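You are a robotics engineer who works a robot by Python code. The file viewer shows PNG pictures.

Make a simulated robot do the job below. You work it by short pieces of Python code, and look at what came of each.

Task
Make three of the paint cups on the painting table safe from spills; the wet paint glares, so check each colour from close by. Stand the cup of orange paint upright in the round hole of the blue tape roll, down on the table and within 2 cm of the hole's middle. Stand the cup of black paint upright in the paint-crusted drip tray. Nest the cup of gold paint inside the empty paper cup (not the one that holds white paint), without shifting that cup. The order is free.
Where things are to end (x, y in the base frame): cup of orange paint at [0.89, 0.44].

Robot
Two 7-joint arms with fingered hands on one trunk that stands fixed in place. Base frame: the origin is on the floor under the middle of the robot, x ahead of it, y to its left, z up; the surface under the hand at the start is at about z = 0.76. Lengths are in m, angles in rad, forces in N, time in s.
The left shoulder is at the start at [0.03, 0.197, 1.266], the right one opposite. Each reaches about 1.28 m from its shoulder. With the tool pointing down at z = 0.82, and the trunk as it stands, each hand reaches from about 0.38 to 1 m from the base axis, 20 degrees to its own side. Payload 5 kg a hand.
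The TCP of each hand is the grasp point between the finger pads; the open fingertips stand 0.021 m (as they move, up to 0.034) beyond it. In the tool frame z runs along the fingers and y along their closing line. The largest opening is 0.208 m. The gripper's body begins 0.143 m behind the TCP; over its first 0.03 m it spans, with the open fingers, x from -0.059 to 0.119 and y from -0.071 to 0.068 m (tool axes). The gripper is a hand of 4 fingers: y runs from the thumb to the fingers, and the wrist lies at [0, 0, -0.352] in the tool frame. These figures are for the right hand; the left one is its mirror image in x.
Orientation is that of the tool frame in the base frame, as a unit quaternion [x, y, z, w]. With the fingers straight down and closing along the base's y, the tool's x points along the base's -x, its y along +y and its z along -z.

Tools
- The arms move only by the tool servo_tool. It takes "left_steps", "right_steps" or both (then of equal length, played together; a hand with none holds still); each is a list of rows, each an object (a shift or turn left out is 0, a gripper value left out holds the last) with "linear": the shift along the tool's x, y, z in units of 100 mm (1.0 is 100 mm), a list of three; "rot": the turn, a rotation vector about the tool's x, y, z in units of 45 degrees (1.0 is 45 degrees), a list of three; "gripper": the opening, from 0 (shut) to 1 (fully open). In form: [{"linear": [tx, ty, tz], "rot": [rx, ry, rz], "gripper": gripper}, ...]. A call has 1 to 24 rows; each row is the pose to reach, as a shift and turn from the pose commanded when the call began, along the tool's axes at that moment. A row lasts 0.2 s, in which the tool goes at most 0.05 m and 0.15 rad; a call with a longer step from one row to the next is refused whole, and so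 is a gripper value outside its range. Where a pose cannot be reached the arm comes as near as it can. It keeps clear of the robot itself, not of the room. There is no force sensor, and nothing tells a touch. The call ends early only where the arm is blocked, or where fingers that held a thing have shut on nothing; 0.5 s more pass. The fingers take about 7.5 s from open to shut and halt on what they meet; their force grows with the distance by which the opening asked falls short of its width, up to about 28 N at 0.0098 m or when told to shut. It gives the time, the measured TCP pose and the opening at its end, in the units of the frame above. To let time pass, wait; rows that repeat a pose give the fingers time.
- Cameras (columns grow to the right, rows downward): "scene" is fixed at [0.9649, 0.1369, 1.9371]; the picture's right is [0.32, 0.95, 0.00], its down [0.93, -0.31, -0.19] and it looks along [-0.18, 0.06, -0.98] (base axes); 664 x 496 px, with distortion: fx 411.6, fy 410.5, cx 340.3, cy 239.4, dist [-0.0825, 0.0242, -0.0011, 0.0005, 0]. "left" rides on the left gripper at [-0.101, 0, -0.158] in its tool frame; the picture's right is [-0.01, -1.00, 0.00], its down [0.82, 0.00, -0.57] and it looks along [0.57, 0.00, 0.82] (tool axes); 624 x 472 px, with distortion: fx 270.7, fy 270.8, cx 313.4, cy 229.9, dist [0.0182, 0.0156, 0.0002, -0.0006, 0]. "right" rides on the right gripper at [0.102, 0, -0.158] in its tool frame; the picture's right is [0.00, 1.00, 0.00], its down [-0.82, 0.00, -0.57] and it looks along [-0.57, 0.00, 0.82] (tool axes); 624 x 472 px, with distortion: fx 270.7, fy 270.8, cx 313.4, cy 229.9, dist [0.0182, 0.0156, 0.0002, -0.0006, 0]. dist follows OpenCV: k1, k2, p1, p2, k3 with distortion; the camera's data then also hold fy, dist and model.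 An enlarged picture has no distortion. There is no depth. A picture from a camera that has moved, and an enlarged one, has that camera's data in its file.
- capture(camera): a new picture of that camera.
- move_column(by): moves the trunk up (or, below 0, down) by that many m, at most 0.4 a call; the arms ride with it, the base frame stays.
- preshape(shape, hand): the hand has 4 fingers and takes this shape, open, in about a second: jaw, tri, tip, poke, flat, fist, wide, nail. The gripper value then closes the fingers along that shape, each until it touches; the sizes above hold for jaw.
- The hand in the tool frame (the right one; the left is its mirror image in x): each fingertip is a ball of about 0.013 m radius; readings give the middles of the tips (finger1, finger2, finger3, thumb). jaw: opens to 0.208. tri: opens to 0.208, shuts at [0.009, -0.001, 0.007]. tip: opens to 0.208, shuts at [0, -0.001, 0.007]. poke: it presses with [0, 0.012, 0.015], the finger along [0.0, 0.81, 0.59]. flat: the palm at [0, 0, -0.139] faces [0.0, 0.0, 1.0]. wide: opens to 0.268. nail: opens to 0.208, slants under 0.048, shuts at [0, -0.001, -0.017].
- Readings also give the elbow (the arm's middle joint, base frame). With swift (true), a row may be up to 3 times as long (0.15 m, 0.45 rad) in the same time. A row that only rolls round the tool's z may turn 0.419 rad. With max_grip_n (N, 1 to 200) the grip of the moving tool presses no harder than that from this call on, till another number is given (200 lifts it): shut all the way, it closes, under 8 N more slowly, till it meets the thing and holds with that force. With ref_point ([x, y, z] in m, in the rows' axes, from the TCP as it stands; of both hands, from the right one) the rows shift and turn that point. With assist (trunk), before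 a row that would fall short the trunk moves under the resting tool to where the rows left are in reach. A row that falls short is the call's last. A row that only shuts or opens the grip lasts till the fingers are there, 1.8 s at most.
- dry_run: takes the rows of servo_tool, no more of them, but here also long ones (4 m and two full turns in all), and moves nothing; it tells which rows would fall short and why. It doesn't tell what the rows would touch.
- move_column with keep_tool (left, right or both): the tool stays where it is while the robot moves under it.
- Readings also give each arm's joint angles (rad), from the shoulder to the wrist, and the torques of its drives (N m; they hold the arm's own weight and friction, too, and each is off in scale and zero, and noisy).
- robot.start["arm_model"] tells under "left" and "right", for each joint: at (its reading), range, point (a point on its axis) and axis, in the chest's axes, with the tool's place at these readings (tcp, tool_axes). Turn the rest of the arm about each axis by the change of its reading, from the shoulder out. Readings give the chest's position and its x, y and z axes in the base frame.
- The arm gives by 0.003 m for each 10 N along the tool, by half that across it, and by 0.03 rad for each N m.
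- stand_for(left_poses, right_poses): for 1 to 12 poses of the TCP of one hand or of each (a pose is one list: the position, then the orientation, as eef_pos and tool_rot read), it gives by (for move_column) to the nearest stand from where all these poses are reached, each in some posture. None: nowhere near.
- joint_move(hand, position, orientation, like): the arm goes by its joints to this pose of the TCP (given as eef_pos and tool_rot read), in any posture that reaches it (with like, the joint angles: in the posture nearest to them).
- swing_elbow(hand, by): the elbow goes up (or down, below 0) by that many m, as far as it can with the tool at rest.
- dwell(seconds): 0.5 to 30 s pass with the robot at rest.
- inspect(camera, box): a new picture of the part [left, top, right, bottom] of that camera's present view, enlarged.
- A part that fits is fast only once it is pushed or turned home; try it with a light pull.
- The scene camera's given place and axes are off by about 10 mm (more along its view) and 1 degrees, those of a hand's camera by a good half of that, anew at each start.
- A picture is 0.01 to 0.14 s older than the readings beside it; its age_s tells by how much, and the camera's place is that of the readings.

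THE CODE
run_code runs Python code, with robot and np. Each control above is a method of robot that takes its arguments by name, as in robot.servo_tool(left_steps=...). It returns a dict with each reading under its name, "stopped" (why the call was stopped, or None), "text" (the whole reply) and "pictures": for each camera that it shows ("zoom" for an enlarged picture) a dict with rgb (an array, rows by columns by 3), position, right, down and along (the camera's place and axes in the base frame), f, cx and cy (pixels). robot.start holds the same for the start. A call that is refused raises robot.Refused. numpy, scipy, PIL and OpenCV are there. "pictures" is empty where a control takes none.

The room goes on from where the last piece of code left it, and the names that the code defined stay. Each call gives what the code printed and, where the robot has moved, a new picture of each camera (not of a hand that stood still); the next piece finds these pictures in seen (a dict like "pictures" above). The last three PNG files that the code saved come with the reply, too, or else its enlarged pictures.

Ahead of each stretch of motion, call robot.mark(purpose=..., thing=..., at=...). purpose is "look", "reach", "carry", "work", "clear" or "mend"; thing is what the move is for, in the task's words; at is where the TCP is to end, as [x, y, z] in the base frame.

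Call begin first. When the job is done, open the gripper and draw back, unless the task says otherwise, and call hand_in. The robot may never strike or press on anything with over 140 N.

Request:
begin()

```text
The code runs in /workdir/runs/start0.
t: 0.0
left_eef_pos: [0.6215, 0.4352, 1.1302]
left_tool_rot: [0.0, 1.0, -0.001, -0.001]
left_grip_width: 0.2077
left_shape: jaw
left_fingertips: [[-0.0368, 0.1173, 0.008], [0.0, 0.1176, 0.0071], [0.0368, 0.1171, 0.0082], [0.0002, -0.1196, 0.0064]]
left_joint angles: [0.038, 0.319, -0.258, 1.709, -0.297, 1.04, 1.431]
left_joint torques: [-10.69, -47.78, 3.69, -24.17, -0.54, -0.13, 0.21]
left_elbow: [0.2184, 0.3671, 1.675]
right_eef_pos: [0.74, -0.132, 1.0722]
right_tool_rot: [0.0, 1.0, -0.001, -0.001]
right_grip_width: 0.2078
right_shape: jaw
right_fingertips: [[0.0361, 0.1156, 0.0094], [0.0, 0.1149, 0.0088], [-0.0369, 0.116, 0.0092], [0.0002, -0.1193, 0.0063]]
right_joint angles: [0.009, 0.677, 0.257, 1.518, -0.571, 1.105, -1.075]
right_joint torques: [-14.25, -44.44, 17.14, -20.3, -0.07, -0.2, 0.73]
right_elbow: [0.3625, -0.308, 1.5966]
trunk travel left (down, up): [-0.118, 0.372]
chest position: [0.0056, 0.0013, 1.2636]
chest axes: [[1.0, 0.0004, -0.004], [-0.0004, 1.0, -0.0009], [0.004, 0.0009, 1.0]]
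at 0 s; pictures: scene, right, left
```

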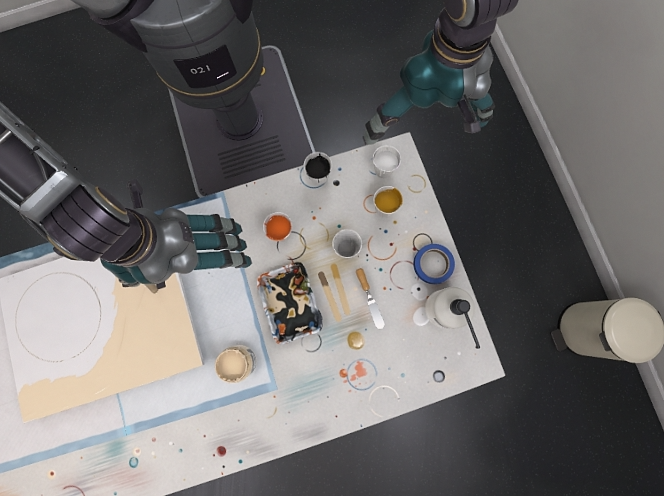

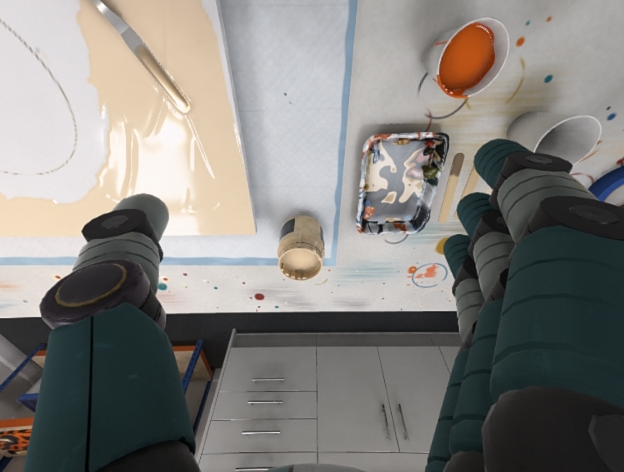

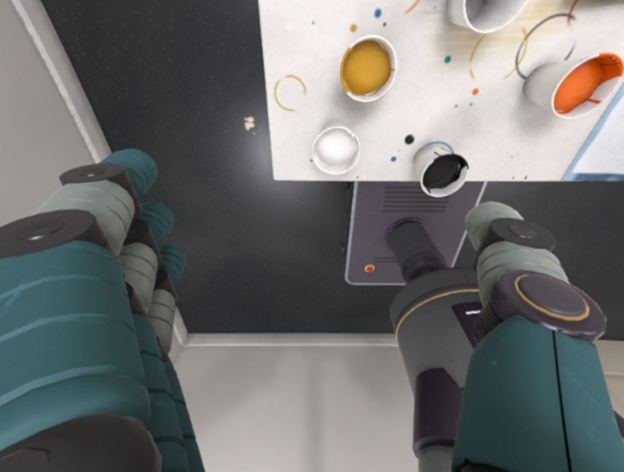

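```python
import json
s=robot.start
print(s.keys())
for c,p in s['pictures'].items():
    print(c,{k:(v if k!='rgb' else v.shape) for k,v in p.items()})
print(s['arm_model'])
z=robot.inspect(camera='scene',box=[240,120,500,360])
print({k:(v if k!='rgb' else v.shape) for k,v in z['pictures']['zoom'].items()})
```

```text
dict_keys(['stopped', 'text', 't', 'left_eef_pos', 'left_tool_rot', 'left_grip_width', 'left_shape', 'left_fingertips', 'left_joint angles', 'left_joint torques', 'left_elbow', 'right_eef_pos', 'right_tool_rot', 'right_grip_width', 'right_shape', 'right_fingertips', 'right_joint angles', 'right_joint torques', 'right_elbow', 'trunk travel left (down, up)', 'chest position', 'chest axes', 'pictures', 'arm_model'])
scene {'position': array([0.9649, 0.1369, 1.9371]), 'right': array([0.3153, 0.949 , 0.    ]), 'down': array([ 0.9321, -0.3097, -0.1879]), 'along': array([-0.1783,  0.0592, -0.9822]), 'f': 411.6, 'cx': 340.3, 'cy': 239.4, 'fy': 410.5, 'dist': array([-0.0825,  0.0242, -0.0011,  0.0005,  0.    ]), 'model': 'radial', 'age_s': 0.1, 'rgb': (496, 664, 3)}
right {'position': array([ 0.6403, -0.1325,  1.2299]), 'right': array([ 0.0036,  1.    , -0.0013]), 'down': array([ 0.8208, -0.0022,  0.5713]), 'along': array([ 0.5713, -0.003 , -0.8208]), 'f': 270.7, 'cx': 313.4, 'cy': 229.9, 'fy': 270.8, 'dist': array([ 0.0182,  0.0156,  0.0002, -0.0006,  0.    ]), 'model': 'radial', 'age_s': 0.102, 'rgb': (472, 624, 3)}
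left {'position': array([0.7232, 0.4356, 1.2867]), 'right': array([ 5.1e-03, -1.0e+00,  5.0e-04]), 'down': array([-0.8199, -0.0039,  0.5725]), 'along': array([-0.5725, -0.0034, -0.8199]), 'f': 270.7, 'cx': 313.4, 'cy': 229.9, 'fy': 270.8, 'dist': array([ 0.0182,  0.0156,  0.0002, -0.0006,  0.    ]), 'model': 'radial', 'age_s': 0.11, 'rgb': (472, 624, 3)}
{'left': {'at': [0.0377, 0.31974, -0.25831, 1.7092, -0.29636, 1.03987, 1.43169], 'range': [[-2.25147, 2.25147], [-1.46608, 2.05949], [-2.56563, 2.56563], [0.03491, 2.56563], [-2.86234, 2.86234], [-2.00713, 2.00713], [-3.00197, 3.00197]], 'point': [[0.0256, 0.1349, -0.1653], [0.0249, 0.1957, 0.002], [0.0695, 0.244, 0.1296], [0.2126, 0.3637, 0.411], [0.3525, 0.396, 0.376], [0.61, 0.4322, 0.2258], [0.6105, 0.4323, 0.1558]], 'axis': [[-0.0038, 0.3421, 0.9397], [-0.0364, 0.939, -0.342], [-0.3105, -0.3359, -0.8893], [-0.2777, 0.9267, -0.2531], [-0.8575, -0.1204, 0.5001], [-0.1392, 0.9903, -0.0002], [-0.0071, -0.0008, 1.0]], 'slides': [False, False, False, False, False, False, False], 'tcp': [0.6125, 0.4325, -0.1263], 'tool_axes': [[-1.0, -0.0004, -0.0071], [-0.0004, 1.0, 0.0008], [0.0071, 0.0008, -1.0]]}, 'right': {'at': [0.00838, 0.67719, 0.25621, 1.51861, -0.57037, 1.10549, -1.07477], 'range': [[-2.25147, 2.25147], [-1.46608, 2.05949], [-2.56563, 2.56563], [0.03491, 2.56563], [-2.86234, 2.86234], [-2.00713, 2.00713], [-3.00197, 3.00197]], 'point': [[0.0256, -0.1368, -0.1655], [0.0249, -0.198, 0.0016], [0.1144, -0.2372, 0.1068], [0.3559, -0.3096, 0.3314], [0.4926, -0.2622, 0.3014], [0.7297, -0.1344, 0.1686], [0.7302, -0.1343, 0.0986]], 'axis': [[0.0038, 0.3437, -0.9391], [0.0071, 0.939, 0.3438], [0.6237, -0.2729, 0.7325], [-0.1913, 0.8553, 0.4815], [0.7894, 0.4256, -0.4424], [-0.4759, 0.8795, -0.0032], [0.0077, 0.0005, -1.0]],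 'slides': [False, False, False, False, False, False, False], 'tcp': [0.7324, -0.1342, -0.1836], 'tool_axes': [[-1.0, -0.0001, -0.0077], [-0.0001, 1.0, 0.0005], [0.0077, 0.0005, -1.0]]}}
{'position': array([0.9649, 0.1369, 1.9371]), 'right': array([0.3153, 0.949 , 0.    ]), 'down': array([ 0.9321, -0.3097, -0.1879]), 'along': array([-0.1783,  0.0592, -0.9822]), 'f': 836.2, 'cx': 269.9, 'cy': 247.1, 'age_s': 0.1, 'rgb': (498, 664, 3)}
at 0 s; pictures: 002_zoom.png
```

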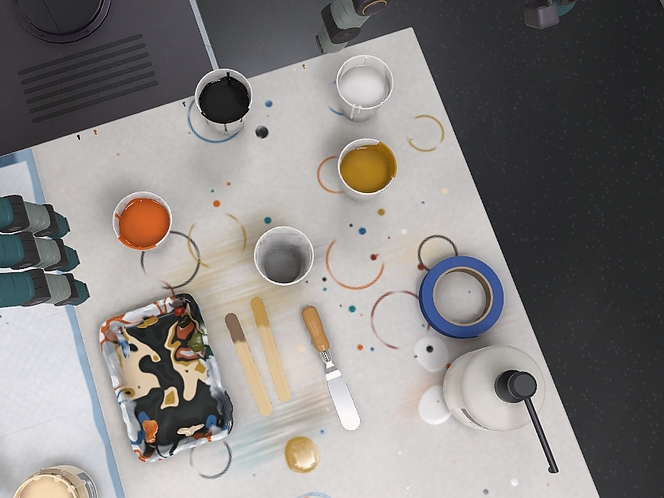

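```python
from PIL import Image
Z={}
def zoom(name,cam,box,save=True):
    z=robot.inspect(camera=cam,box=box)['pictures']['zoom']
    Z[name]=z
    if save: Image.fromarray(z['rgb']).save(name+'.png')
    return z
zoom('s1','scene',[290,135,420,230])
zoom('s2','scene',[250,195,380,290])
zoom('s3','scene',[390,230,510,350])
```

```text
at 0 s; pictures: s1.png, s2.png, s3.png
```

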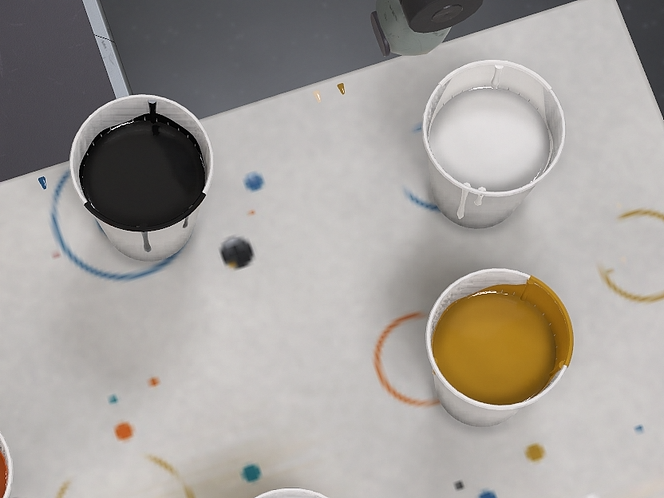

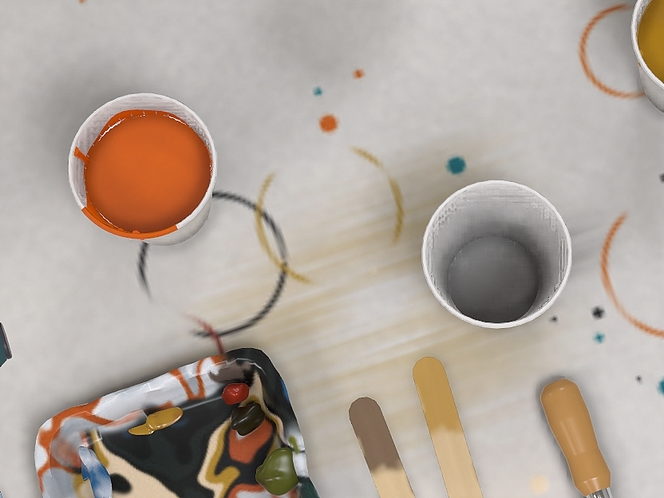

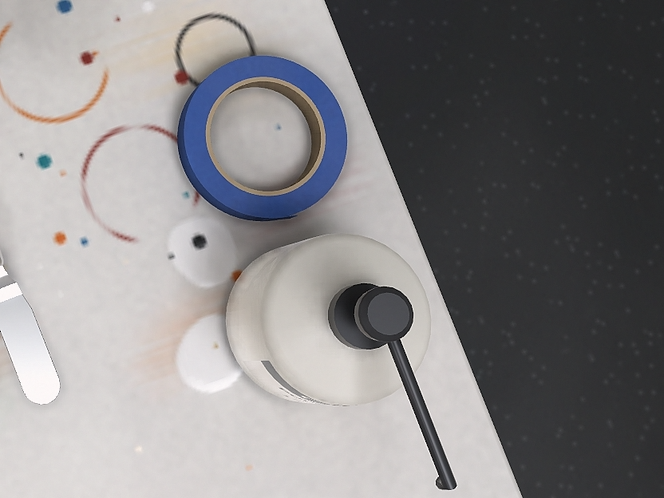

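```python
zoom('l1','left',[290,20,500,210])
zoom('l2','left',[430,0,624,140])
zoom('r1','right',[410,0,624,200])
```

```text
at 0 s; pictures: l1.png, l2.png, r1.png
```

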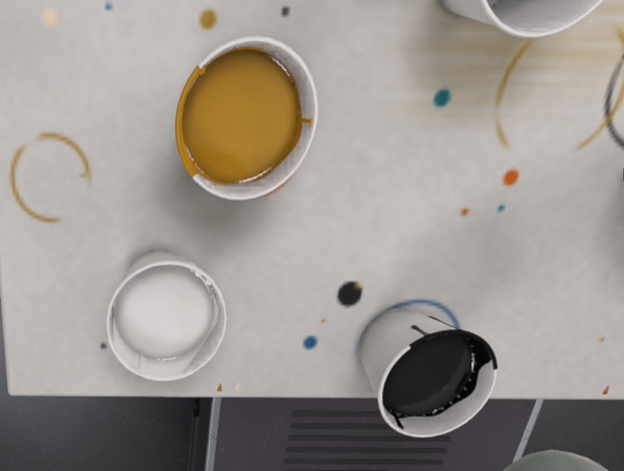

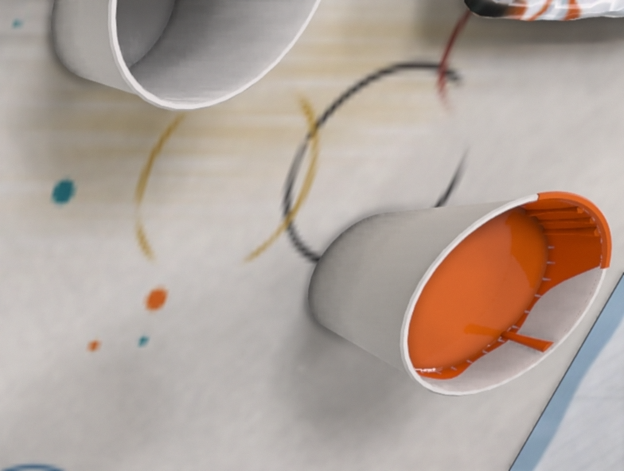

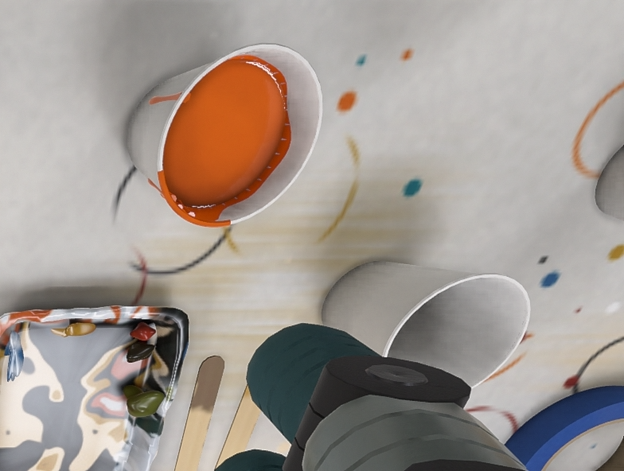

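```python
import cv2
from scipy.optimize import least_squares
from scipy.spatial.transform import Rotation as Rot
def ray(p,uv):
    u,v=uv
    if 'dist' in p and p.get('dist') is not None:
        K=np.array([[p['f'],0,p['cx']],[0,p['fy'],p['cy']],[0,0,1]])
        x,y=cv2.undistortPoints(np.array([[[u,v]]],float),K,np.array(p['dist']))[0,0]
    else:
        x=(u-p['cx'])/p['f']; y=(v-p['cy'])/p.get('fy',p['f'])
    d=x*p['right']+y*p['down']+p['along']
    return np.array(p['position']),d/np.linalg.norm(d)
def onz(p,uv,z):
    o,d=ray(p,uv); return o+d*(z-o[2])/d[2]
def proj(p,X):
    X=np.atleast_2d(X)-p['position']
    c=np.stack([X@p['right'],X@p['down'],X@p['along']],1)
    if 'dist' in p and p.get('dist') is not None:
        K=np.array([[p['f'],0,p['cx']],[0,p['fy'],p['cy']],[0,0,1]])
        return cv2.projectPoints(c,np.zeros(3),np.zeros(3),K,np.array(p['dist']))[0][:,0]
    return np.stack([c[:,0]/c[:,2]*p['f']+p['cx'],c[:,1]/c[:,2]*p.get('fy',p['f'])+p['cy']],1)
def tri(obs):
    A=np.zeros((3,3));b=np.zeros(3);R=[]
    for p,uv in obs:
        o,d=ray(p,uv);M=np.eye(3)-np.outer(d,d);A+=M;b+=M@o;R.append((o,M))
    X=np.linalg.solve(A,b)
    return X,[np.linalg.norm(M@(X-o)) for o,M in R]
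np.set_printoptions(precision=4,suppress=True)
dots={'teal':dict(s2=(456,165),l1=(442,97),r1=(412,187),l2=(63,191),s1=(251,472)),
'or':dict(s2=(328,123),l1=(511,177),r1=(347,101),l2=(156,299),s1=(124,431)),
'or2':dict(s2=(359,74),l1=(465,211),r1=(406,54),l2=(94,346),s1=(153,381)),
'yel':dict(s1=(534,452),l1=(207,18),r1=(617,252)),
'blk':dict(s1=(236,252),l1=(349,293)),
'blue':dict(s1=(253,181),l1=(310,342)),
'sq':dict(s1=(459,485),l1=(285,11),r1=(543,259)),
}
for k,d in dots.items():
    print(k,*tri([(Z[n],uv) for n,uv in d.items()]))
    print('   ',{n:onz(Z[n],uv,0.76)[:2] for n,uv in d.items()})
```

```text
teal [0.7014 0.2168 0.754 ] [np.float64(0.009730130525422761), np.float64(0.006444340627118674), np.float64(0.007301456512231457), np.float64(0.006603695348266062), np.float64(0.009313755078578557)]
    {'s2': array([0.7125, 0.2172]), 'l1': array([0.6958, 0.2163]), 'r1': array([0.6941, 0.2159]), 'l2': array([0.6956, 0.2164]), 's1': array([0.7121, 0.2173])}
or [0.6546 0.1548 0.7555] [np.float64(0.009559052820980215), np.float64(0.006669717446932155), np.float64(0.006693258631303481), np.float64(0.006764351149586653), np.float64(0.009778057769743437)]
    {'s2': array([0.6656, 0.1548]), 'l1': array([0.6487, 0.1548]), 'r1': array([0.6485, 0.1555]), 'l2': array([0.6485, 0.155 ]), 's1': array([0.6658, 0.1551])}
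or2 [0.632  0.1803 0.7557] [np.float64(0.0098617785051628), np.float64(0.006209085548007611), np.float64(0.006428574625034883), np.float64(0.006838212115385105), np.float64(0.009090661056371921)]
    {'s2': array([0.6433, 0.1808]), 'l1': array([0.6266, 0.1801]), 'r1': array([0.626 , 0.1801]), 'l2': array([0.626 , 0.1801]), 's1': array([0.6426, 0.1802])}
yel [0.7408 0.377  0.7518] [np.float64(0.0101771991152139), np.float64(0.005310688912319009), np.float64(0.006630236169833404)]
    {'s1': array([0.7525, 0.3764]), 'l1': array([0.7367, 0.3742]), 'r1': array([0.7332, 0.3717])}
blk [0.5745 0.2509 0.7561] [np.float64(0.007063025600263591), np.float64(0.007063025600263657)]
    {'s1': array([0.5832, 0.2508]), 'l1': array([0.5683, 0.2511])}
blue [0.537  0.2746 0.7598] [np.float64(0.006998369498997999), np.float64(0.006998369498997921)]
    {'s1': array([0.5445, 0.2741]), 'l1': array([0.5296, 0.2741])}
sq [0.7451 0.3287 0.7525] [np.float64(0.010804781155282944), np.float64(0.005843141180949996), np.float64(0.006700830461370674)]
    {'s1': array([0.7572, 0.3288]), 'l1': array([0.7405, 0.3263]), 'r1': array([0.7375, 0.3247])}
at 0 s; pictures: none, as the robot has not moved
```

```python
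zoom('r2','right',[330,110,470,250])
zoom('s4','scene',[245,255,345,355])
zoom('r3','right',[230,200,470,320])
```

```text
at 0 s; pictures: r2.png, s4.png, r3.png
```

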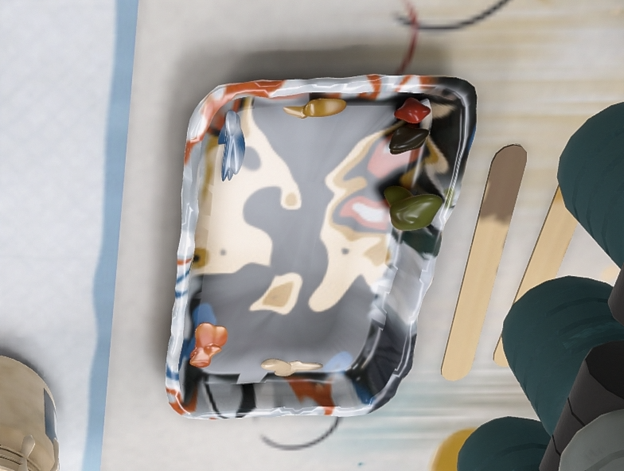

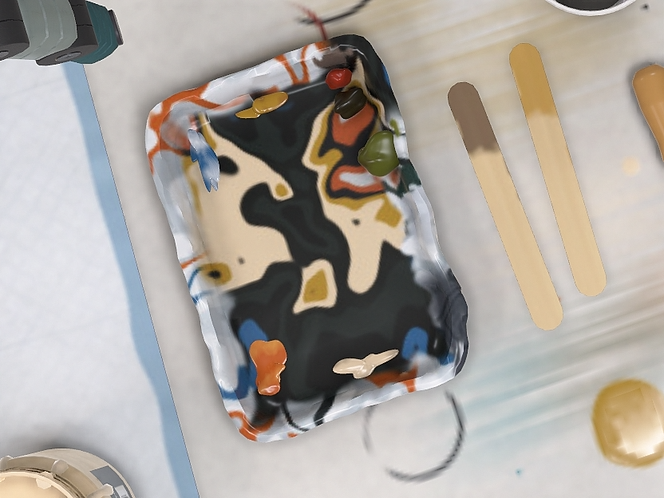

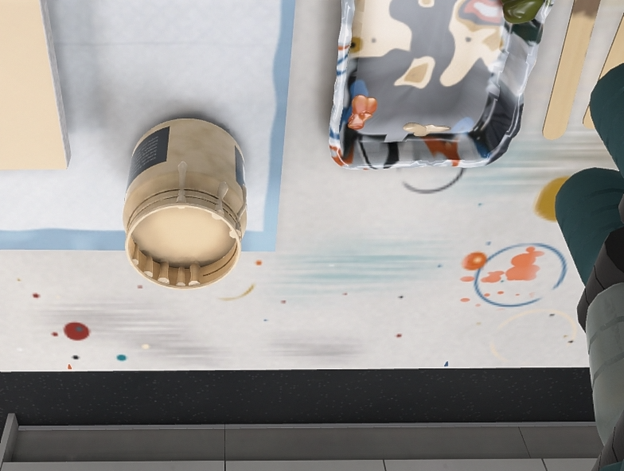

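```python
zoom('s5','scene',[190,320,420,490])
zoom('r4','right',[530,60,624,210])
zoom('s6','scene',[400,230,470,295])
```

```text
at 0 s; pictures: s5.png, r4.png, s6.png
```

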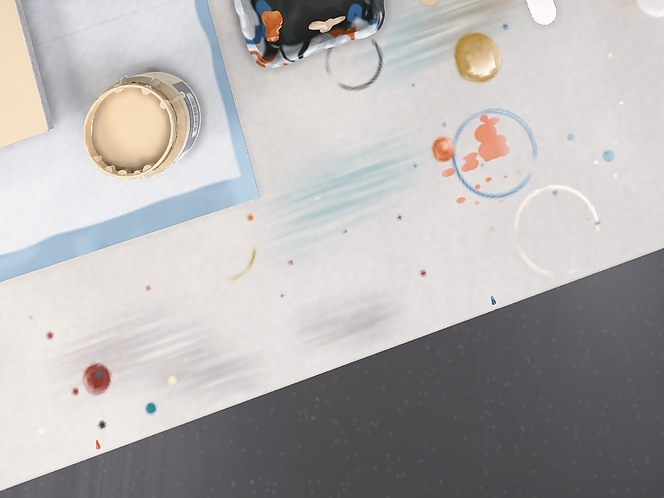

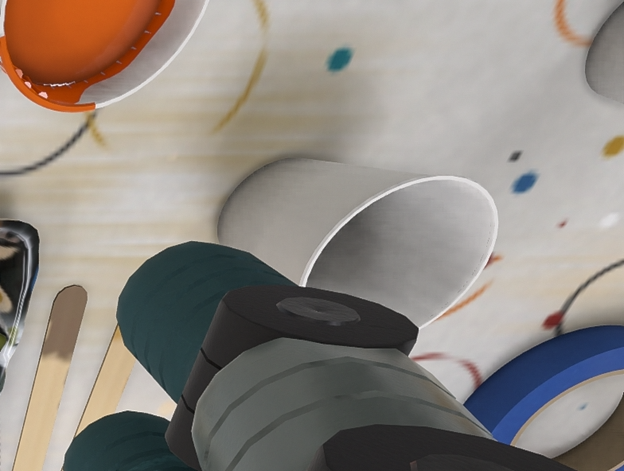

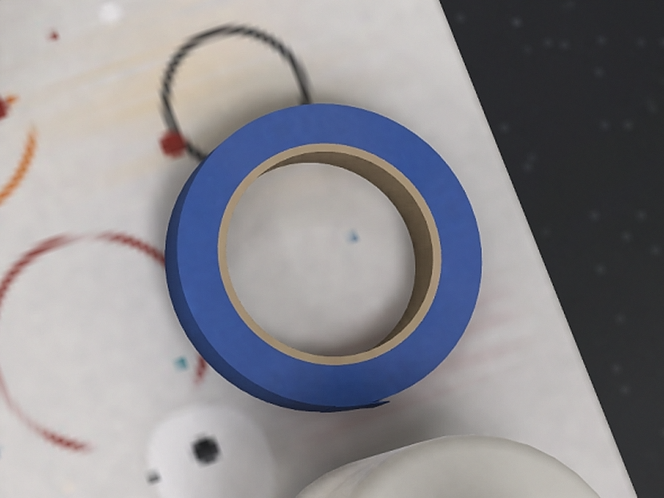

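```python
dots.update({
'teal2':dict(s5=(151,408),r3=(121.5,357.5)),
'blk2':dict(s5=(102,425),r3=(75.5,357.5)),
'red2':dict(s5=(97,379),r3=(77,331)),
'red3':dict(s5=(423,273),r3=(399,336)),
'or3':dict(s5=(250,217),r3=(259,263)),
'red4':dict(s6=(173,144),r4=(553,320)),
'hole':dict(s6=(353,237),r4=(583,407)),
'red5':dict(s6=(54,36),r4=(563,223.5)),
'sqw':dict(s1=(418,128),),
})
del dots['sqw']
dots['bl3']=dict(s1=(639,428),l1=(109,6))
dots['teal']['r4']=(340,59); dots['sq']['r4']=(516,156)
camof=lambda n:{'s':0,'l':1,'r':2}[n[0]]
def corr(p,x):
    q=dict(p);R=Rot.from_rotvec(x[3:]).as_matrix()
    q['position']=p['position']+x[:3]
    for k in('right','down','along'): q[k]=R@p[k]
    return q
names=list(dots)
X0=np.array([onz(Z[list(dots[k])[0]],list(dots[k].values())[0],0.76)[:2] for k in names])
def res(v):
    c=v[:18].reshape(3,6);zt=v[18];P=v[19:].reshape(-1,2);r=[]
    for k,xy in zip(names,P):
        for n,uv in dots[k].items():
            p=corr(Z[n],c[camof(n)])
            base=411.6 if n[0]=='s' else 270.7
            r+=list((proj(p,[xy[0],xy[1],zt])[0]-uv)/(p['f']/base)/0.3)
    r+=list(c[0,:3]/0.01)+list(c[0,3:]/0.015)
    for i in(1,2): r+=list(c[i,:3]/0.004)+list(c[i,3:]/0.007)
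    r.append((zt-0.76)/0.005)
    return np.array(r)
sol=least_squares(res,np.r_[np.zeros(18),0.76,X0.ravel()])
C=sol.x[:18].reshape(3,6);ZT=sol.x[18]
print(C,ZT,np.abs(sol.fun).max(),np.sqrt(np.mean(sol.fun**2)))
DOT={k:np.r_[xy,ZT] for k,xy in zip(names,sol.x[19:].reshape(-1,2))};print(DOT)
ZC={n:corr(p,C[camof(n)]) for n,p in Z.items()}
# rims: outer-edge extreme boxes (l,t,r,b)
boxes={'black':dict(s1=(70,94.5,214,231),l1=(377,329,497,437)),
'white':dict(s1=(423,60,566,197),l1=(107,261,227,380.5)),
'gold':dict(s1=(425.5,268,574,410.5),l1=(175.5,37,318,200)),
'orange':dict(s2=(68,93,217,239),l2=(401,191,611,395),r1=(157,43,323,226)),
'empty':dict(s2=(422,180,572,328.5),r4=(None,176,498,None),l2=(None,None,None,109))}
th=np.linspace(0,2*np.pi,360)
def circ(c,r): return np.stack([c[0]+r*np.cos(th),c[1]+r*np.sin(th),np.full_like(th,c[2])],1)
def fitc(bx,x0,cams=None):
    cams=cams or ZC
    def f(v):
        r=[]
        for n,b in bx.items():
            uv=proj(cams[n],circ(v[:3],v[3]));e=[uv[:,0].min(),uv[:,1].min(),uv[:,0].max(),uv[:,1].max()]
            r+=[a-c for a,c in zip(e,b) if c is not None]
        return r
    s=least_squares(f,x0);return s.x,s.fun
CUP={}
for k,bx in boxes.items():
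    n=list(bx)[0];b=bx[n]
    x0=np.r_[onz(ZC[n],((b[0]+b[2])/2,(b[1]+b[3])/2),0.85),0.04]
    CUP[k],e=fitc(bx,x0);print(k,CUP[k],e.round(1))
```

```text
[[-0.0072 -0.0018 -0.0133  0.0034  0.007  -0.0026]
 [ 0.0018  0.0018  0.0002  0.0043 -0.0012  0.0056]
 [-0.0006 -0.0015  0.0035  0.0005 -0.0079 -0.0031]] 0.757543904967148 1.32909963202264 0.35937999505148943
{'teal': array([0.6992, 0.2196, 0.7575]), 'or': array([0.6525, 0.1579, 0.7575]), 'or2': array([0.6299, 0.183 , 0.7575]), 'yel': array([0.7394, 0.3779, 0.7575]), 'blk': array([0.5711, 0.2535, 0.7575]), 'blue': array([0.5323, 0.2766, 0.7575]), 'sq': array([0.7436, 0.3302, 0.7575]), 'teal2': array([ 1.2291, -0.2368,  0.7575]), 'blk2': array([ 1.2286, -0.2844,  0.7575]), 'red2': array([ 1.1885, -0.2782,  0.7575]), 'red3': array([1.1974, 0.0443, 0.7575]), 'or3': array([ 1.0957, -0.099 ,  0.7575]), 'red4': array([0.832 , 0.4038, 0.7575]), 'hole': array([0.8872, 0.4559, 0.7575]), 'red5': array([0.7781, 0.3757, 0.7575]), 'bl3': array([0.7449, 0.4394, 0.7575])}
black [0.5355 0.2117 0.8476 0.0394] [-0.3 -0.3  0.4 -0.   0.4  0.1 -0.3 -0.5]
white [0.5782 0.3999 0.8506 0.0391] [-0.8 -0.3 -0.4 -2.2 -0.8 -1.6  0.4 -1.5]
gold [0.6907 0.3624 0.8471 0.0395] [-0.7 -0.8 -1.9 -1.6 -1.1 -1.9 -0.6 -0.8]
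orange [0.6664 0.0557 0.8457 0.0395] [-0.5  0.3 -0.  -0.2 -0.4 -0.7  0.4 -0.3  1.1 -0.5 -0.6 -0.7]
empty [0.771  0.2181 0.8463 0.0394] [-0.6  0.4 -0.1 -0.3 -1.7  0.5 -1.7]
at 0 s; pictures: none, as the robot has not moved
```

```python
from PIL import ImageDraw
def overlay(p,curves,fn,sc=1):
    im=Image.fromarray(p['rgb']).convert('RGB')
    if sc!=1: im=im.resize((im.width*sc,im.height*sc),Image.BICUBIC)
    d=ImageDraw.Draw(im)
    for c in curves:
        uv=(proj(p,c)+0.5)*sc-0.5
        for u,v in uv[::3]: d.ellipse([u-.6,v-.6,u+.6,v+.6],fill=(0,255,0))
    im.save(fn)
# tape
def f(v):
    x,y,h,ri,ro=v;r=[]
    def bb(n,z,rad):
        uv=proj(ZC[n],circ([x,y,z],rad));return np.array([uv[:,0].min(),uv[:,1].min(),uv[:,0].max(),uv[:,1].max()])
    r+=list(bb('s6',ZT+h,ri)-[226,152,432,357])
    r+=list((bb('s6',ZT+h,ro)-[177,103,482,405]))
    r+=list((bb('s6',ZT,ri)-[0,163,416,0])[1:3])
    r+=list((bb('s6',ZT,ro)-[165,0,0,412])[[0,3]])
    return r
s=least_squares(f,[.89,.44,.03,.038,.055]);TAPE=s.x;print('tape',s.x,s.fun.round(1))
cv=[]
for k,c in CUP.items(): cv+=[circ(c[:3],c[3]),circ([c[0],c[1],ZT],0.027)]
cv+=[circ([TAPE[0],TAPE[1],ZT+h],r) for h in(0,TAPE[2]) for r in TAPE[3:]]
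overlay(ZC['l2'],cv,'o1.png');overlay(ZC['r4'],cv,'o2.png');overlay(ZC['s2'],cv,'o3.png')
for a,b in [((357,222),(345,250)),((241,260),(223,252)),((339,78),(412,110)),((378,152),(414,208)),((268,366),(208,343)),((364,365),(290,367)),((268,101),(322,107)),((352,36),(468,82)),((246,440),(173,411))]:
    print(tri([(ZC['s4'],a),(ZC['r2'],b)]))
for uv in [(150,110),(358,36),(466,366),(246,441)]: print('corner',onz(ZC['s4'],uv,ZT+0.025))
for z in (0.9,0.95,1.0,1.05): print(z,'pump',onz(ZC['s3'],(385,314),z),'shoulder',onz(ZC['s3'],(347,318),z-0.07))
print('base left',onz(ZC['s3'],(226,318),ZT))
```

```text
tape [0.8917 0.4387 0.0245 0.0381 0.0563] [ 0.1 -0.3  0.5 -0.7 -0.2  0.6 -0.2  0.9 -0.3 -0.4  0.2 -0.2]
(array([0.8675, 0.0464, 0.764 ]), [np.float64(0.00023663297268087353), np.float64(0.00023663297268102716)])
(array([ 0.8672, -0.0223,  0.766 ]), [np.float64(0.0004187317117745114), np.float64(0.00041873171177430495)])
(array([0.7866, 0.0618, 0.7717]), [np.float64(0.00013079783314456561), np.float64(0.00013079783314453688)])
(array([0.8351, 0.071 , 0.7816]), [np.float64(5.536284910429048e-06), np.float64(5.536284910452431e-06)])
(array([ 0.9278, -0.0244,  0.7651]), [np.float64(0.0002737702715283567), np.float64(0.00027377027152824255)])
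(array([0.9444, 0.027 , 0.7665]), [np.float64(0.00030950467597412845), np.float64(0.0003095046759741457)])
(array([0.786 , 0.0183, 0.7666]), [np.float64(0.0007675014093999819), np.float64(0.0007675014093999758)])
(array([0.7682, 0.0775, 0.7893]), [np.float64(0.00044409898280700063), np.float64(0.00044409898280702064)])
(array([ 0.9626, -0.0448,  0.7862]), [np.float64(8.78930224338255e-05), np.float64(8.789302243382007e-05)])
corner [ 0.7714 -0.0444  0.7825]
corner [0.7685 0.0801 0.7825]
corner [0.9632 0.0816 0.7825]
corner [ 0.9631 -0.0455  0.7825]
0.9 pump [1.0229 0.4367 0.9   ] shoulder [1.0219 0.433  0.83  ]
0.95 pump [1.0197 0.4219 0.95  ] shoulder [1.019  0.4194 0.88  ]
1.0 pump [1.0165 0.4072 1.    ] shoulder [1.0161 0.4058 0.93  ]
1.05 pump [1.0134 0.3925 1.05  ] shoulder [1.0131 0.3922 0.98  ]
base left [0.9997 0.3737 0.7575]
at 0 s; pictures: o1.png, o2.png, o3.png
```

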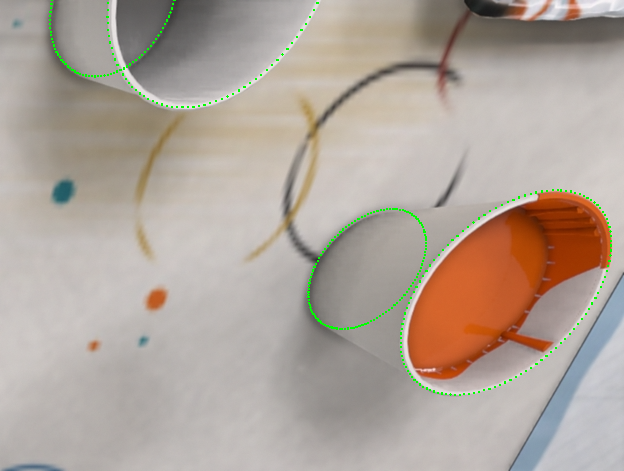

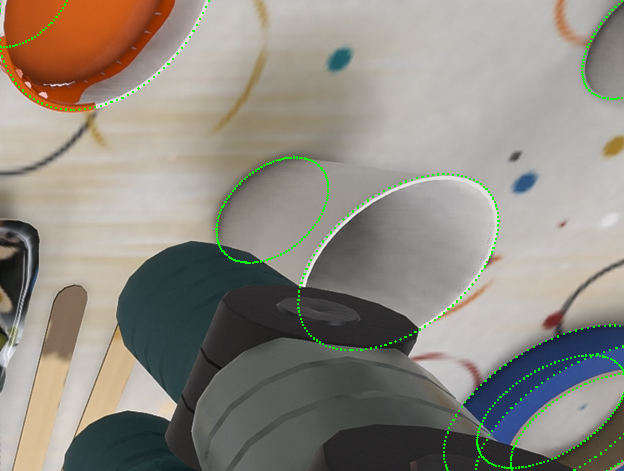

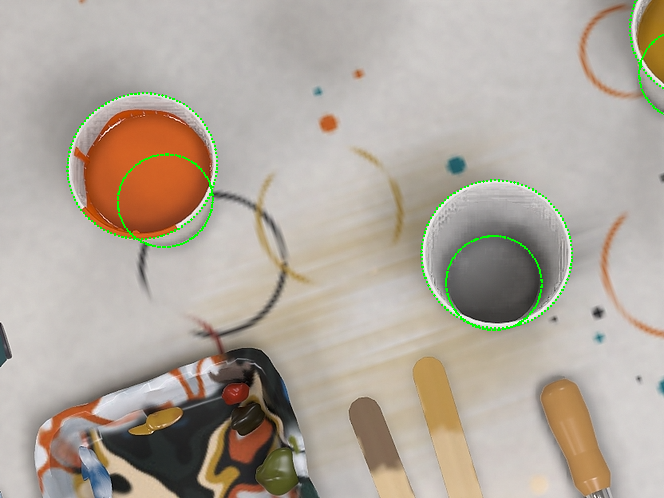

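```python
from scipy.spatial.transform import Slerp
from scipy.interpolate import BSpline
R0=Rot.from_quat([0,1,0,0])
def ori(yaw=0,tilt=0): # tilt>0: fingers lean outward (+x)
    return Rot.from_euler('z',yaw,degrees=True)*Rot.from_euler('y',-tilt,degrees=True)*R0
CMD={h:(np.array(robot.start[h+'_eef_pos']),Rot.from_quat(robot.start[h+'_tool_rot'])) for h in('left','right')}
def rows_of(h,poses,grips=None):
    p0,r0=CMD[h];out=[]
    for i,(p,r) in enumerate(poses):
        row={'linear':(r0.inv().apply(np.array(p)-p0)*10).tolist(),'rot':((r0.inv()*r).as_rotvec()/(np.pi/4)).tolist()}
        if grips is not None and grips[i] is not None: row['gripper']=float(grips[i])
        out.append(row)
    return out
for yaw,tilt in[(25,0),(25,8)]:
    P=[([.6907,.3624,.9],ori(0)),([.6907,.3624,.85],ori(0)),([.771,.218,.97],ori(0)),([.771,.218,.86],ori(0)),([.5355,.2117,.92],ori(0)),([.5355,.2117,.85],ori(0)),([.5355,.2117,.97],ori(0)),([.866,.017,.97],ori(0)),([.866,.017,.85],ori(0)),([.666,.056,.85],ori(0,tilt)),([.666,.056,.98],ori(0,tilt)),([.892,.439,.98],ori(yaw,tilt)),([.892,.439,.84],ori(yaw,tilt))]
    print(robot.dry_run(left_steps=rows_of('left',P))['text'])
print(robot.stand_for(left_poses=[[.892,.439,z]+list(ori(25).as_quat()) for z in(.84,.97)])['text'])
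```

```text
every row is in reach
left fingertips at the last pose, as now bent (base frame): [[0.876, 0.56, 0.835], [0.842, 0.544, 0.835], [0.809, 0.528, 0.834], [0.942, 0.329, 0.836]]
every row is in reach
left fingertips at the last pose, as now bent (base frame): [[0.876, 0.56, 0.84], [0.843, 0.544, 0.835], [0.81, 0.529, 0.829], [0.943, 0.33, 0.836]]
by: None
at 0 s; pictures: scene
```

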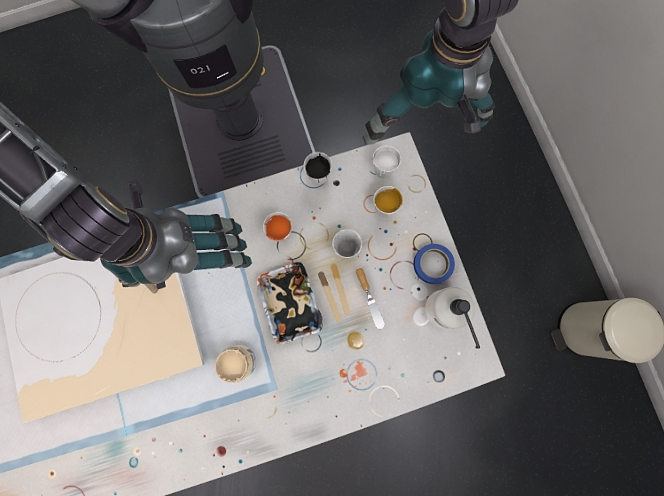

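```python
for t in (0,5,8,10): print(t,robot.stand_for(left_poses=[[.892,.439,z]+list(ori(25,t).as_quat()) for z in(.84,.97)])['text'])
def mj(n):
    t=np.arange(1,n+1)/n; return 10*t**3-15*t**4+6*t**5
def cs(n):
    t=np.arange(1,n+1)/n; return (1-np.cos(np.pi*t))/2
def path(h,pts,r1,n,prof=cs,rspan=(0,1)):
    p0,r0=CMD[h];P=np.array([p0]+[np.array(p,float) for p in pts]);k=min(2,len(P)-1)
    kn=np.r_[[0]*k,np.linspace(0,1,len(P)-k+1),[1]*k]
    D=BSpline(kn,P,k)(np.linspace(0,1,2000));L=np.r_[0,np.cumsum(np.linalg.norm(np.diff(D,axis=0),axis=1))]
    s=prof(n);Q=np.stack([np.interp(s*L[-1],L,D[:,i]) for i in range(3)],1)
    r1=r0 if r1 is None else r1
    sl=Slerp([0,1],Rot.concatenate([r0,r1]))
    u=np.clip((s-rspan[0])/(rspan[1]-rspan[0]),0,1)
    return [(q,sl(x)) for q,x in zip(Q,u)]
LAST=robot.start
def show(r,h='left'):
    print('t',r['t'],'stopped',r['stopped'],'pos',r[h+'_eef_pos'],'cmd',CMD[h][0],'rot',r[h+'_tool_rot'],'w',r[h+'_grip_width'])
    print(' tips',r[h+'_fingertips'])
    print(' tips world',(Rot.from_quat(r[h+'_tool_rot']).apply(r[h+'_fingertips'])+r[h+'_eef_pos']).round(4).tolist())
    print(' q',r[h+'_joint angles'],'tau',r[h+'_joint torques'],'elbow',r[h+'_elbow'],'chest',r['chest position'])
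def play(left=None,right=None,lg=None,rg=None,**kw):
    global LAST
    a={}
    if left: a['left_steps']=rows_of('left',left,lg)
    if right: a['right_steps']=rows_of('right',right,rg)
    r=robot.servo_tool(**a,**kw);LAST=r
    for h,P in(('left',left),('right',right)):
        if P:
            CMD[h]=(np.array(P[-1][0]),P[-1][1]) if not r['stopped'] else (np.array(r[h+'_eef_pos']),Rot.from_quat(r[h+'_tool_rot']))
            show(r,h)
    if r['stopped']: print(r['text'])
    return r
G=CUP['gold'][:2]
tgt=[G[0],G[1],0.905]
robot.mark(purpose='reach',thing='cup of gold paint',at=[G[0],G[1],0.858])
n=17
P=path('left',[[G[0],G[1],1.0],tgt],ori(0),n)
r=play(left=P,lg=[0.52]*n)
```

```text
0 by: None
5 by: 0.0
8 by: 0.0
10 by: 0.0
t 4.6 stopped None pos [0.6893, 0.3623, 0.9072] cmd [0.6907 0.3624 0.905 ] rot [0.0, 1.0, 0.001, 0.002] w 0.107
 tips [[-0.0369, 0.0657, 0.0086], [0.0, 0.0658, 0.0086], [0.0371, 0.0661, 0.008], [-0.0004, -0.0693, 0.0064]]
 tips world [[0.7262, 0.428, 0.8989], [0.6893, 0.4281, 0.8987], [0.6522, 0.4284, 0.8992], [0.6897, 0.293, 0.9007]]
 q [0.052, 0.695, -0.248, 1.698, -0.29, 0.693, 1.552] tau [-13.71, -59.58, 2.19, -19.16, -0.5, -0.13, 0.17] elbow [0.3694, 0.3393, 1.5745] chest [0.006, 0.0009, 1.2634]
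at 5 s; pictures: scene, left
```

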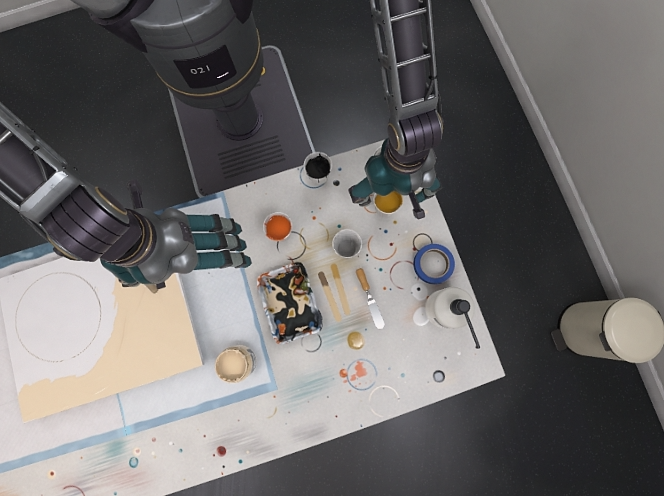

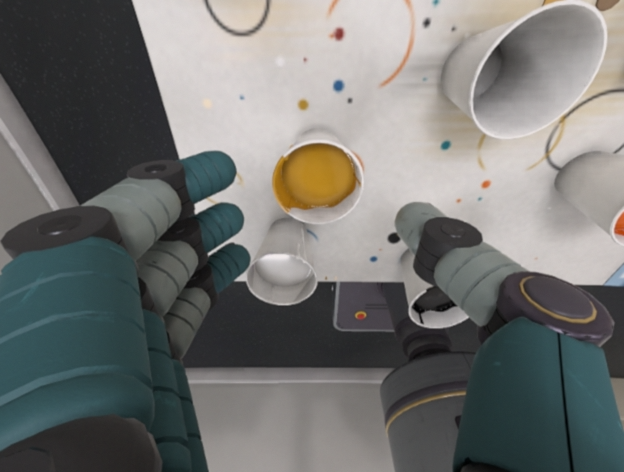

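```python
a=zoom('l3','left',[230,70,450,320],False)
b=zoom('l4','left',[420,0,624,210],False)
print({k:v for k,v in a.items() if k!='rgb'})
print({k:v for k,v in seen['left'].items() if k!='rgb'})
for n in('l3','l4'):
    ZC[n]=corr(Z[n],C[1])
    overlay(ZC[n],cv[:10]+[np.array([d]) for d in DOT.values() if d[0]<0.85],n+'.png',2)
```

```text
{'position': array([0.7899, 0.3626, 1.0655]), 'right': array([ 0.0055, -1.    , -0.0028]), 'down': array([-0.8229, -0.0061,  0.5681]), 'along': array([-0.5681, -0.0008, -0.8229]), 'f': 513.4, 'cx': 261.9, 'cy': 300.7, 'age_s': 0.125}
{'position': array([0.7899, 0.3626, 1.0655]), 'right': array([ 0.0055, -1.    , -0.0028]), 'down': array([-0.8229, -0.0061,  0.5681]), 'along': array([-0.5681, -0.0008, -0.8229]), 'f': 270.7, 'cx': 313.4, 'cy': 229.9, 'fy': 270.8, 'dist': array([ 0.0182,  0.0156,  0.0002, -0.0006,  0.    ]), 'model': 'radial', 'age_s': 0.125}
at 5 s; pictures: l3.png, l4.png
```

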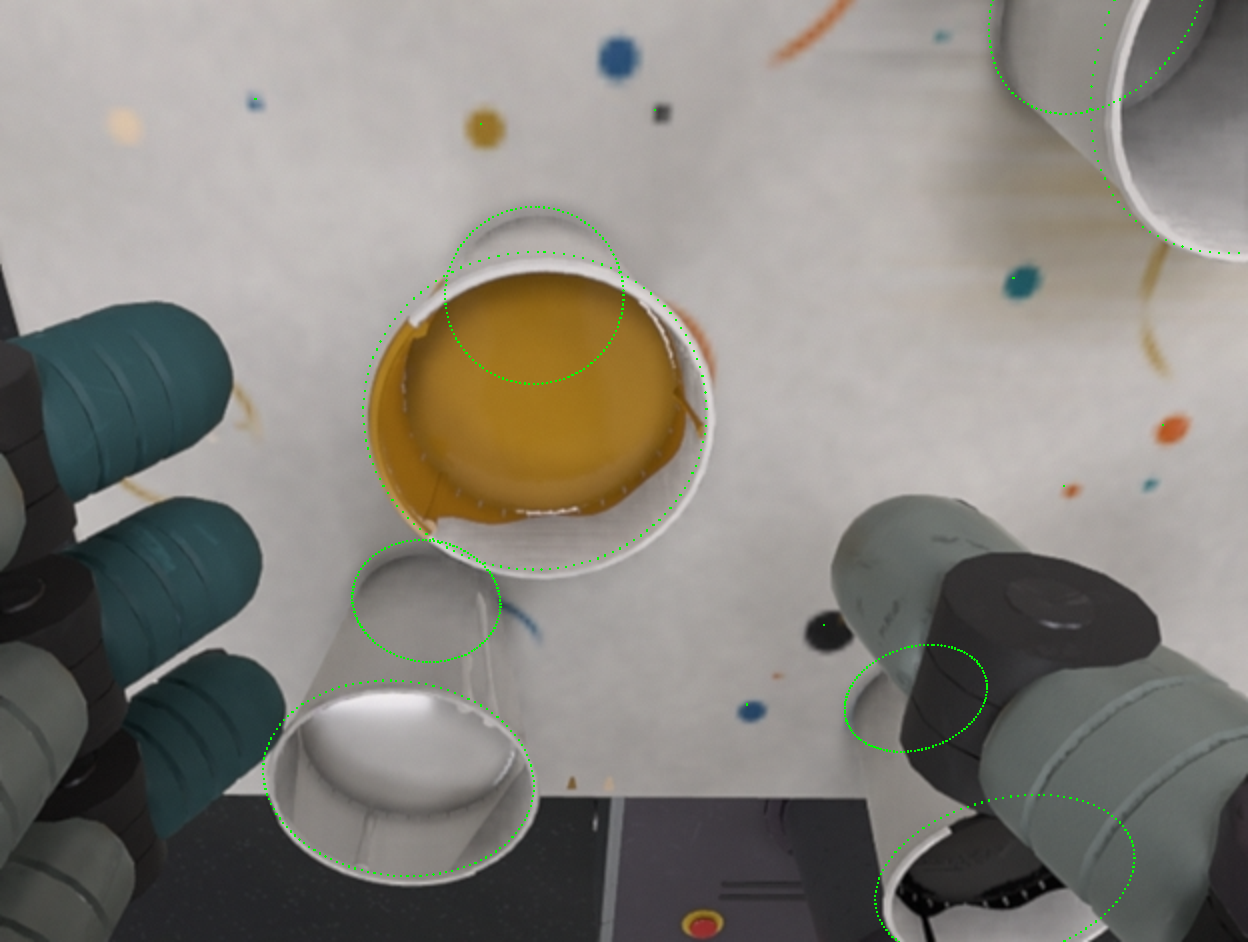

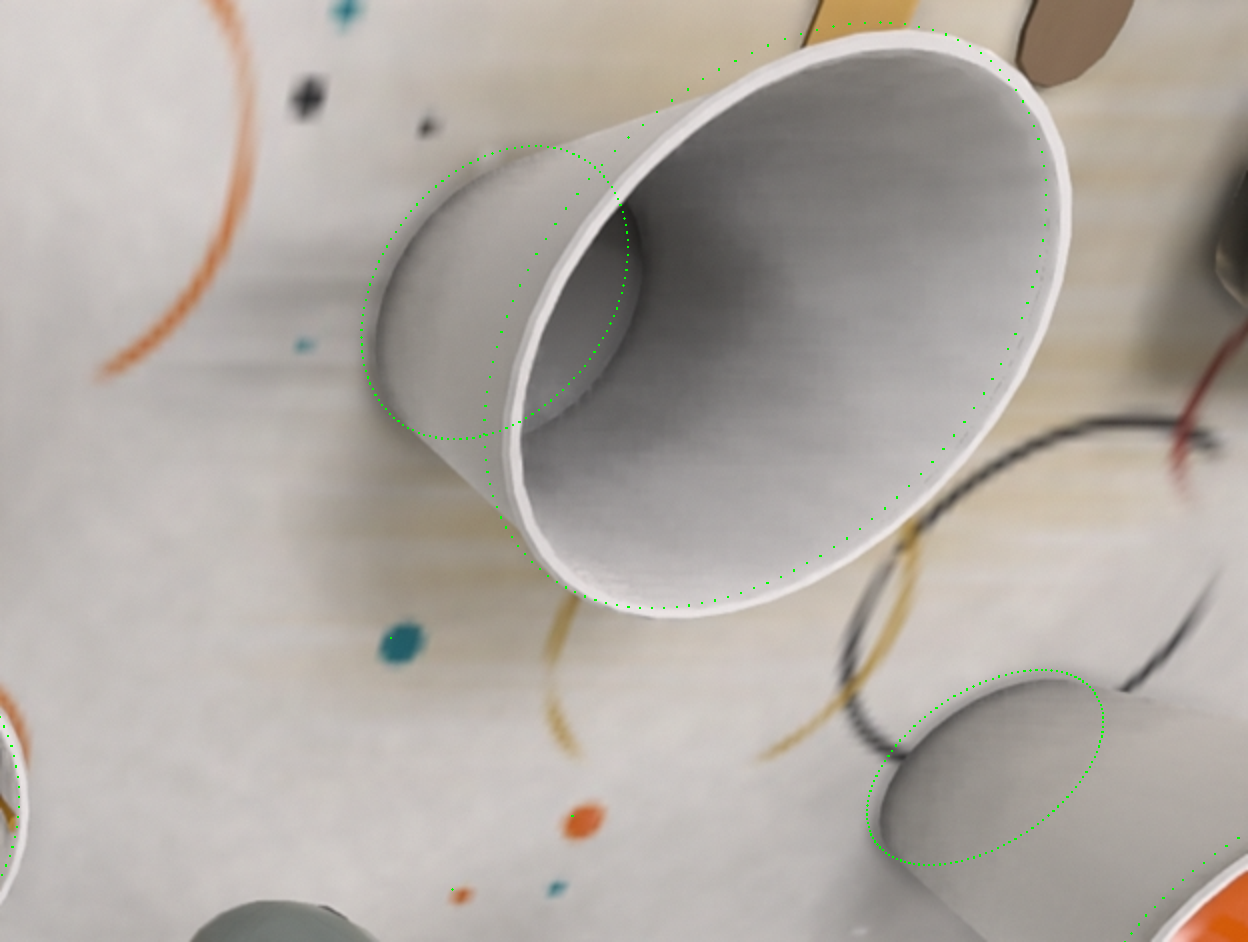

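```python
h=lambda *a:tuple(None if x is None else x/2 for x in a)
for k,n,uv in[('teal','l3',(1022,282)),('or','l3',(1172,430)),('or2','l3',(1071,491)),('yel','l3',(485,129)),('sq','l3',(661,113)),('bl3','l3',(255,102)),('blue','l3',(751,711)),('teal','l4',(402,643)),('or','l4',(583,821))]: dots[k][n]=h(*uv)
boxes['gold']['l3']=h(368,256,715,579);boxes['white']['l3']=h(265,683,540,885);boxes['empty']['l4']=h(504,30,1072,618)
TOOLR={'l1':Rot.from_quat(robot.start['left_tool_rot']),'l3':Rot.from_quat(LAST['left_tool_rot'])}
grp={'l1':0,'l2':0,'l3':1,'l4':1}
cn=list(boxes)
def cam(n,c,e):
    x=c[camof(n)].copy()
    if n in grp: x=x+e[grp[n]]
    return corr(Z[n],x)
def unpack(v): return v[:18].reshape(3,6),v[18:30].reshape(2,6),v[30],v[31],v[32],v[33:43].reshape(5,2),v[43:].reshape(-1,2)
def res(v):
    c,e,zt,zr,rr,cu,P=unpack(v);r=[]
    for k,xy in zip(names,P):
        for n,uv in dots[k].items():
            p=cam(n,c,e);base=411.6 if n[0]=='s' else 270.7
            r+=list((proj(p,[xy[0],xy[1],zt])[0]-uv)/(p['f']/base)/0.3)
    for k,xy in zip(cn,cu):
        for n,b in boxes[k].items():
            p=cam(n,c,e);base=411.6 if n[0]=='s' else 270.7
            uv=proj(p,circ([*xy,zr],rr));ee=[uv[:,0].min(),uv[:,1].min(),uv[:,0].max(),uv[:,1].max()]
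            r+=[(a-q)/(p['f']/base)/0.3 for a,q in zip(ee,b) if q is not None]
    r+=list(c[0,:3]/0.01)+list(c[0,3:]/0.015)
    for i in(1,2): r+=list(c[i,:3]/0.004)+list(c[i,3:]/0.007)
    r+=list(e[:,:3].ravel()/0.0007)+list(e[:,3:].ravel()/0.002)
    r.append((zt-0.76)/0.005)
    return np.array(r)
v0=np.r_[C.ravel(),np.zeros(12),ZT,0.848,0.0395,np.array([CUP[k][:2] for k in cn]).ravel(),np.array([DOT[k][:2] for k in names]).ravel()]
sol=least_squares(res,v0,x_scale=0.01)
C,E,ZT,ZR,RR,cu,Pd=unpack(sol.x)
print(C,E,ZT,ZR,RR,dict(zip(cn,cu)),np.abs(sol.fun).max(),sep='\n')
ZC={n:cam(n,C,E) for n in Z}
def balls(r,p,hn='left',rad=0.013):
    T=Rot.from_quat(r[hn+'_tool_rot']).apply(r[hn+'_fingertips'])+r[hn+'_eef_pos'];out=[]
    for t in T:
        d=t-p['position'];d/=np.linalg.norm(d);u=np.cross(d,[0,1,0.1]);u/=np.linalg.norm(u);w=np.cross(d,u)
        out.append(t+rad*(np.outer(np.cos(th),u)+np.outer(np.sin(th),w)))
    return out
overlay(ZC['l3'],balls(LAST,ZC['l3'])+[circ([*c,ZR],RR) for c in cu]+[circ([*c,ZT],.027) for c in cu],'l3.png',2)
```

```text
[[-0.0133 -0.0058 -0.0157  0.0056  0.001  -0.0003]
 [ 0.0026  0.0022 -0.0013 -0.0043 -0.0043  0.0071]
 [-0.0005 -0.0013  0.0025  0.0016 -0.0141 -0.0029]]
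[[ 0.0002  0.      0.0003 -0.0004  0.0008 -0.0007]
 [-0.0001  0.     -0.0003  0.     -0.0011  0.0012]]
0.7620374830042844
0.8499247471471845
0.03922603645945432
{'black': array([0.5385, 0.209 ]), 'white': array([0.5797, 0.3963]), 'gold': array([0.6927, 0.3591]), 'orange': array([0.6689, 0.054 ]), 'empty': array([0.7722, 0.2155])}
2.2423075274469824
at 5 s; pictures: l3.png
```

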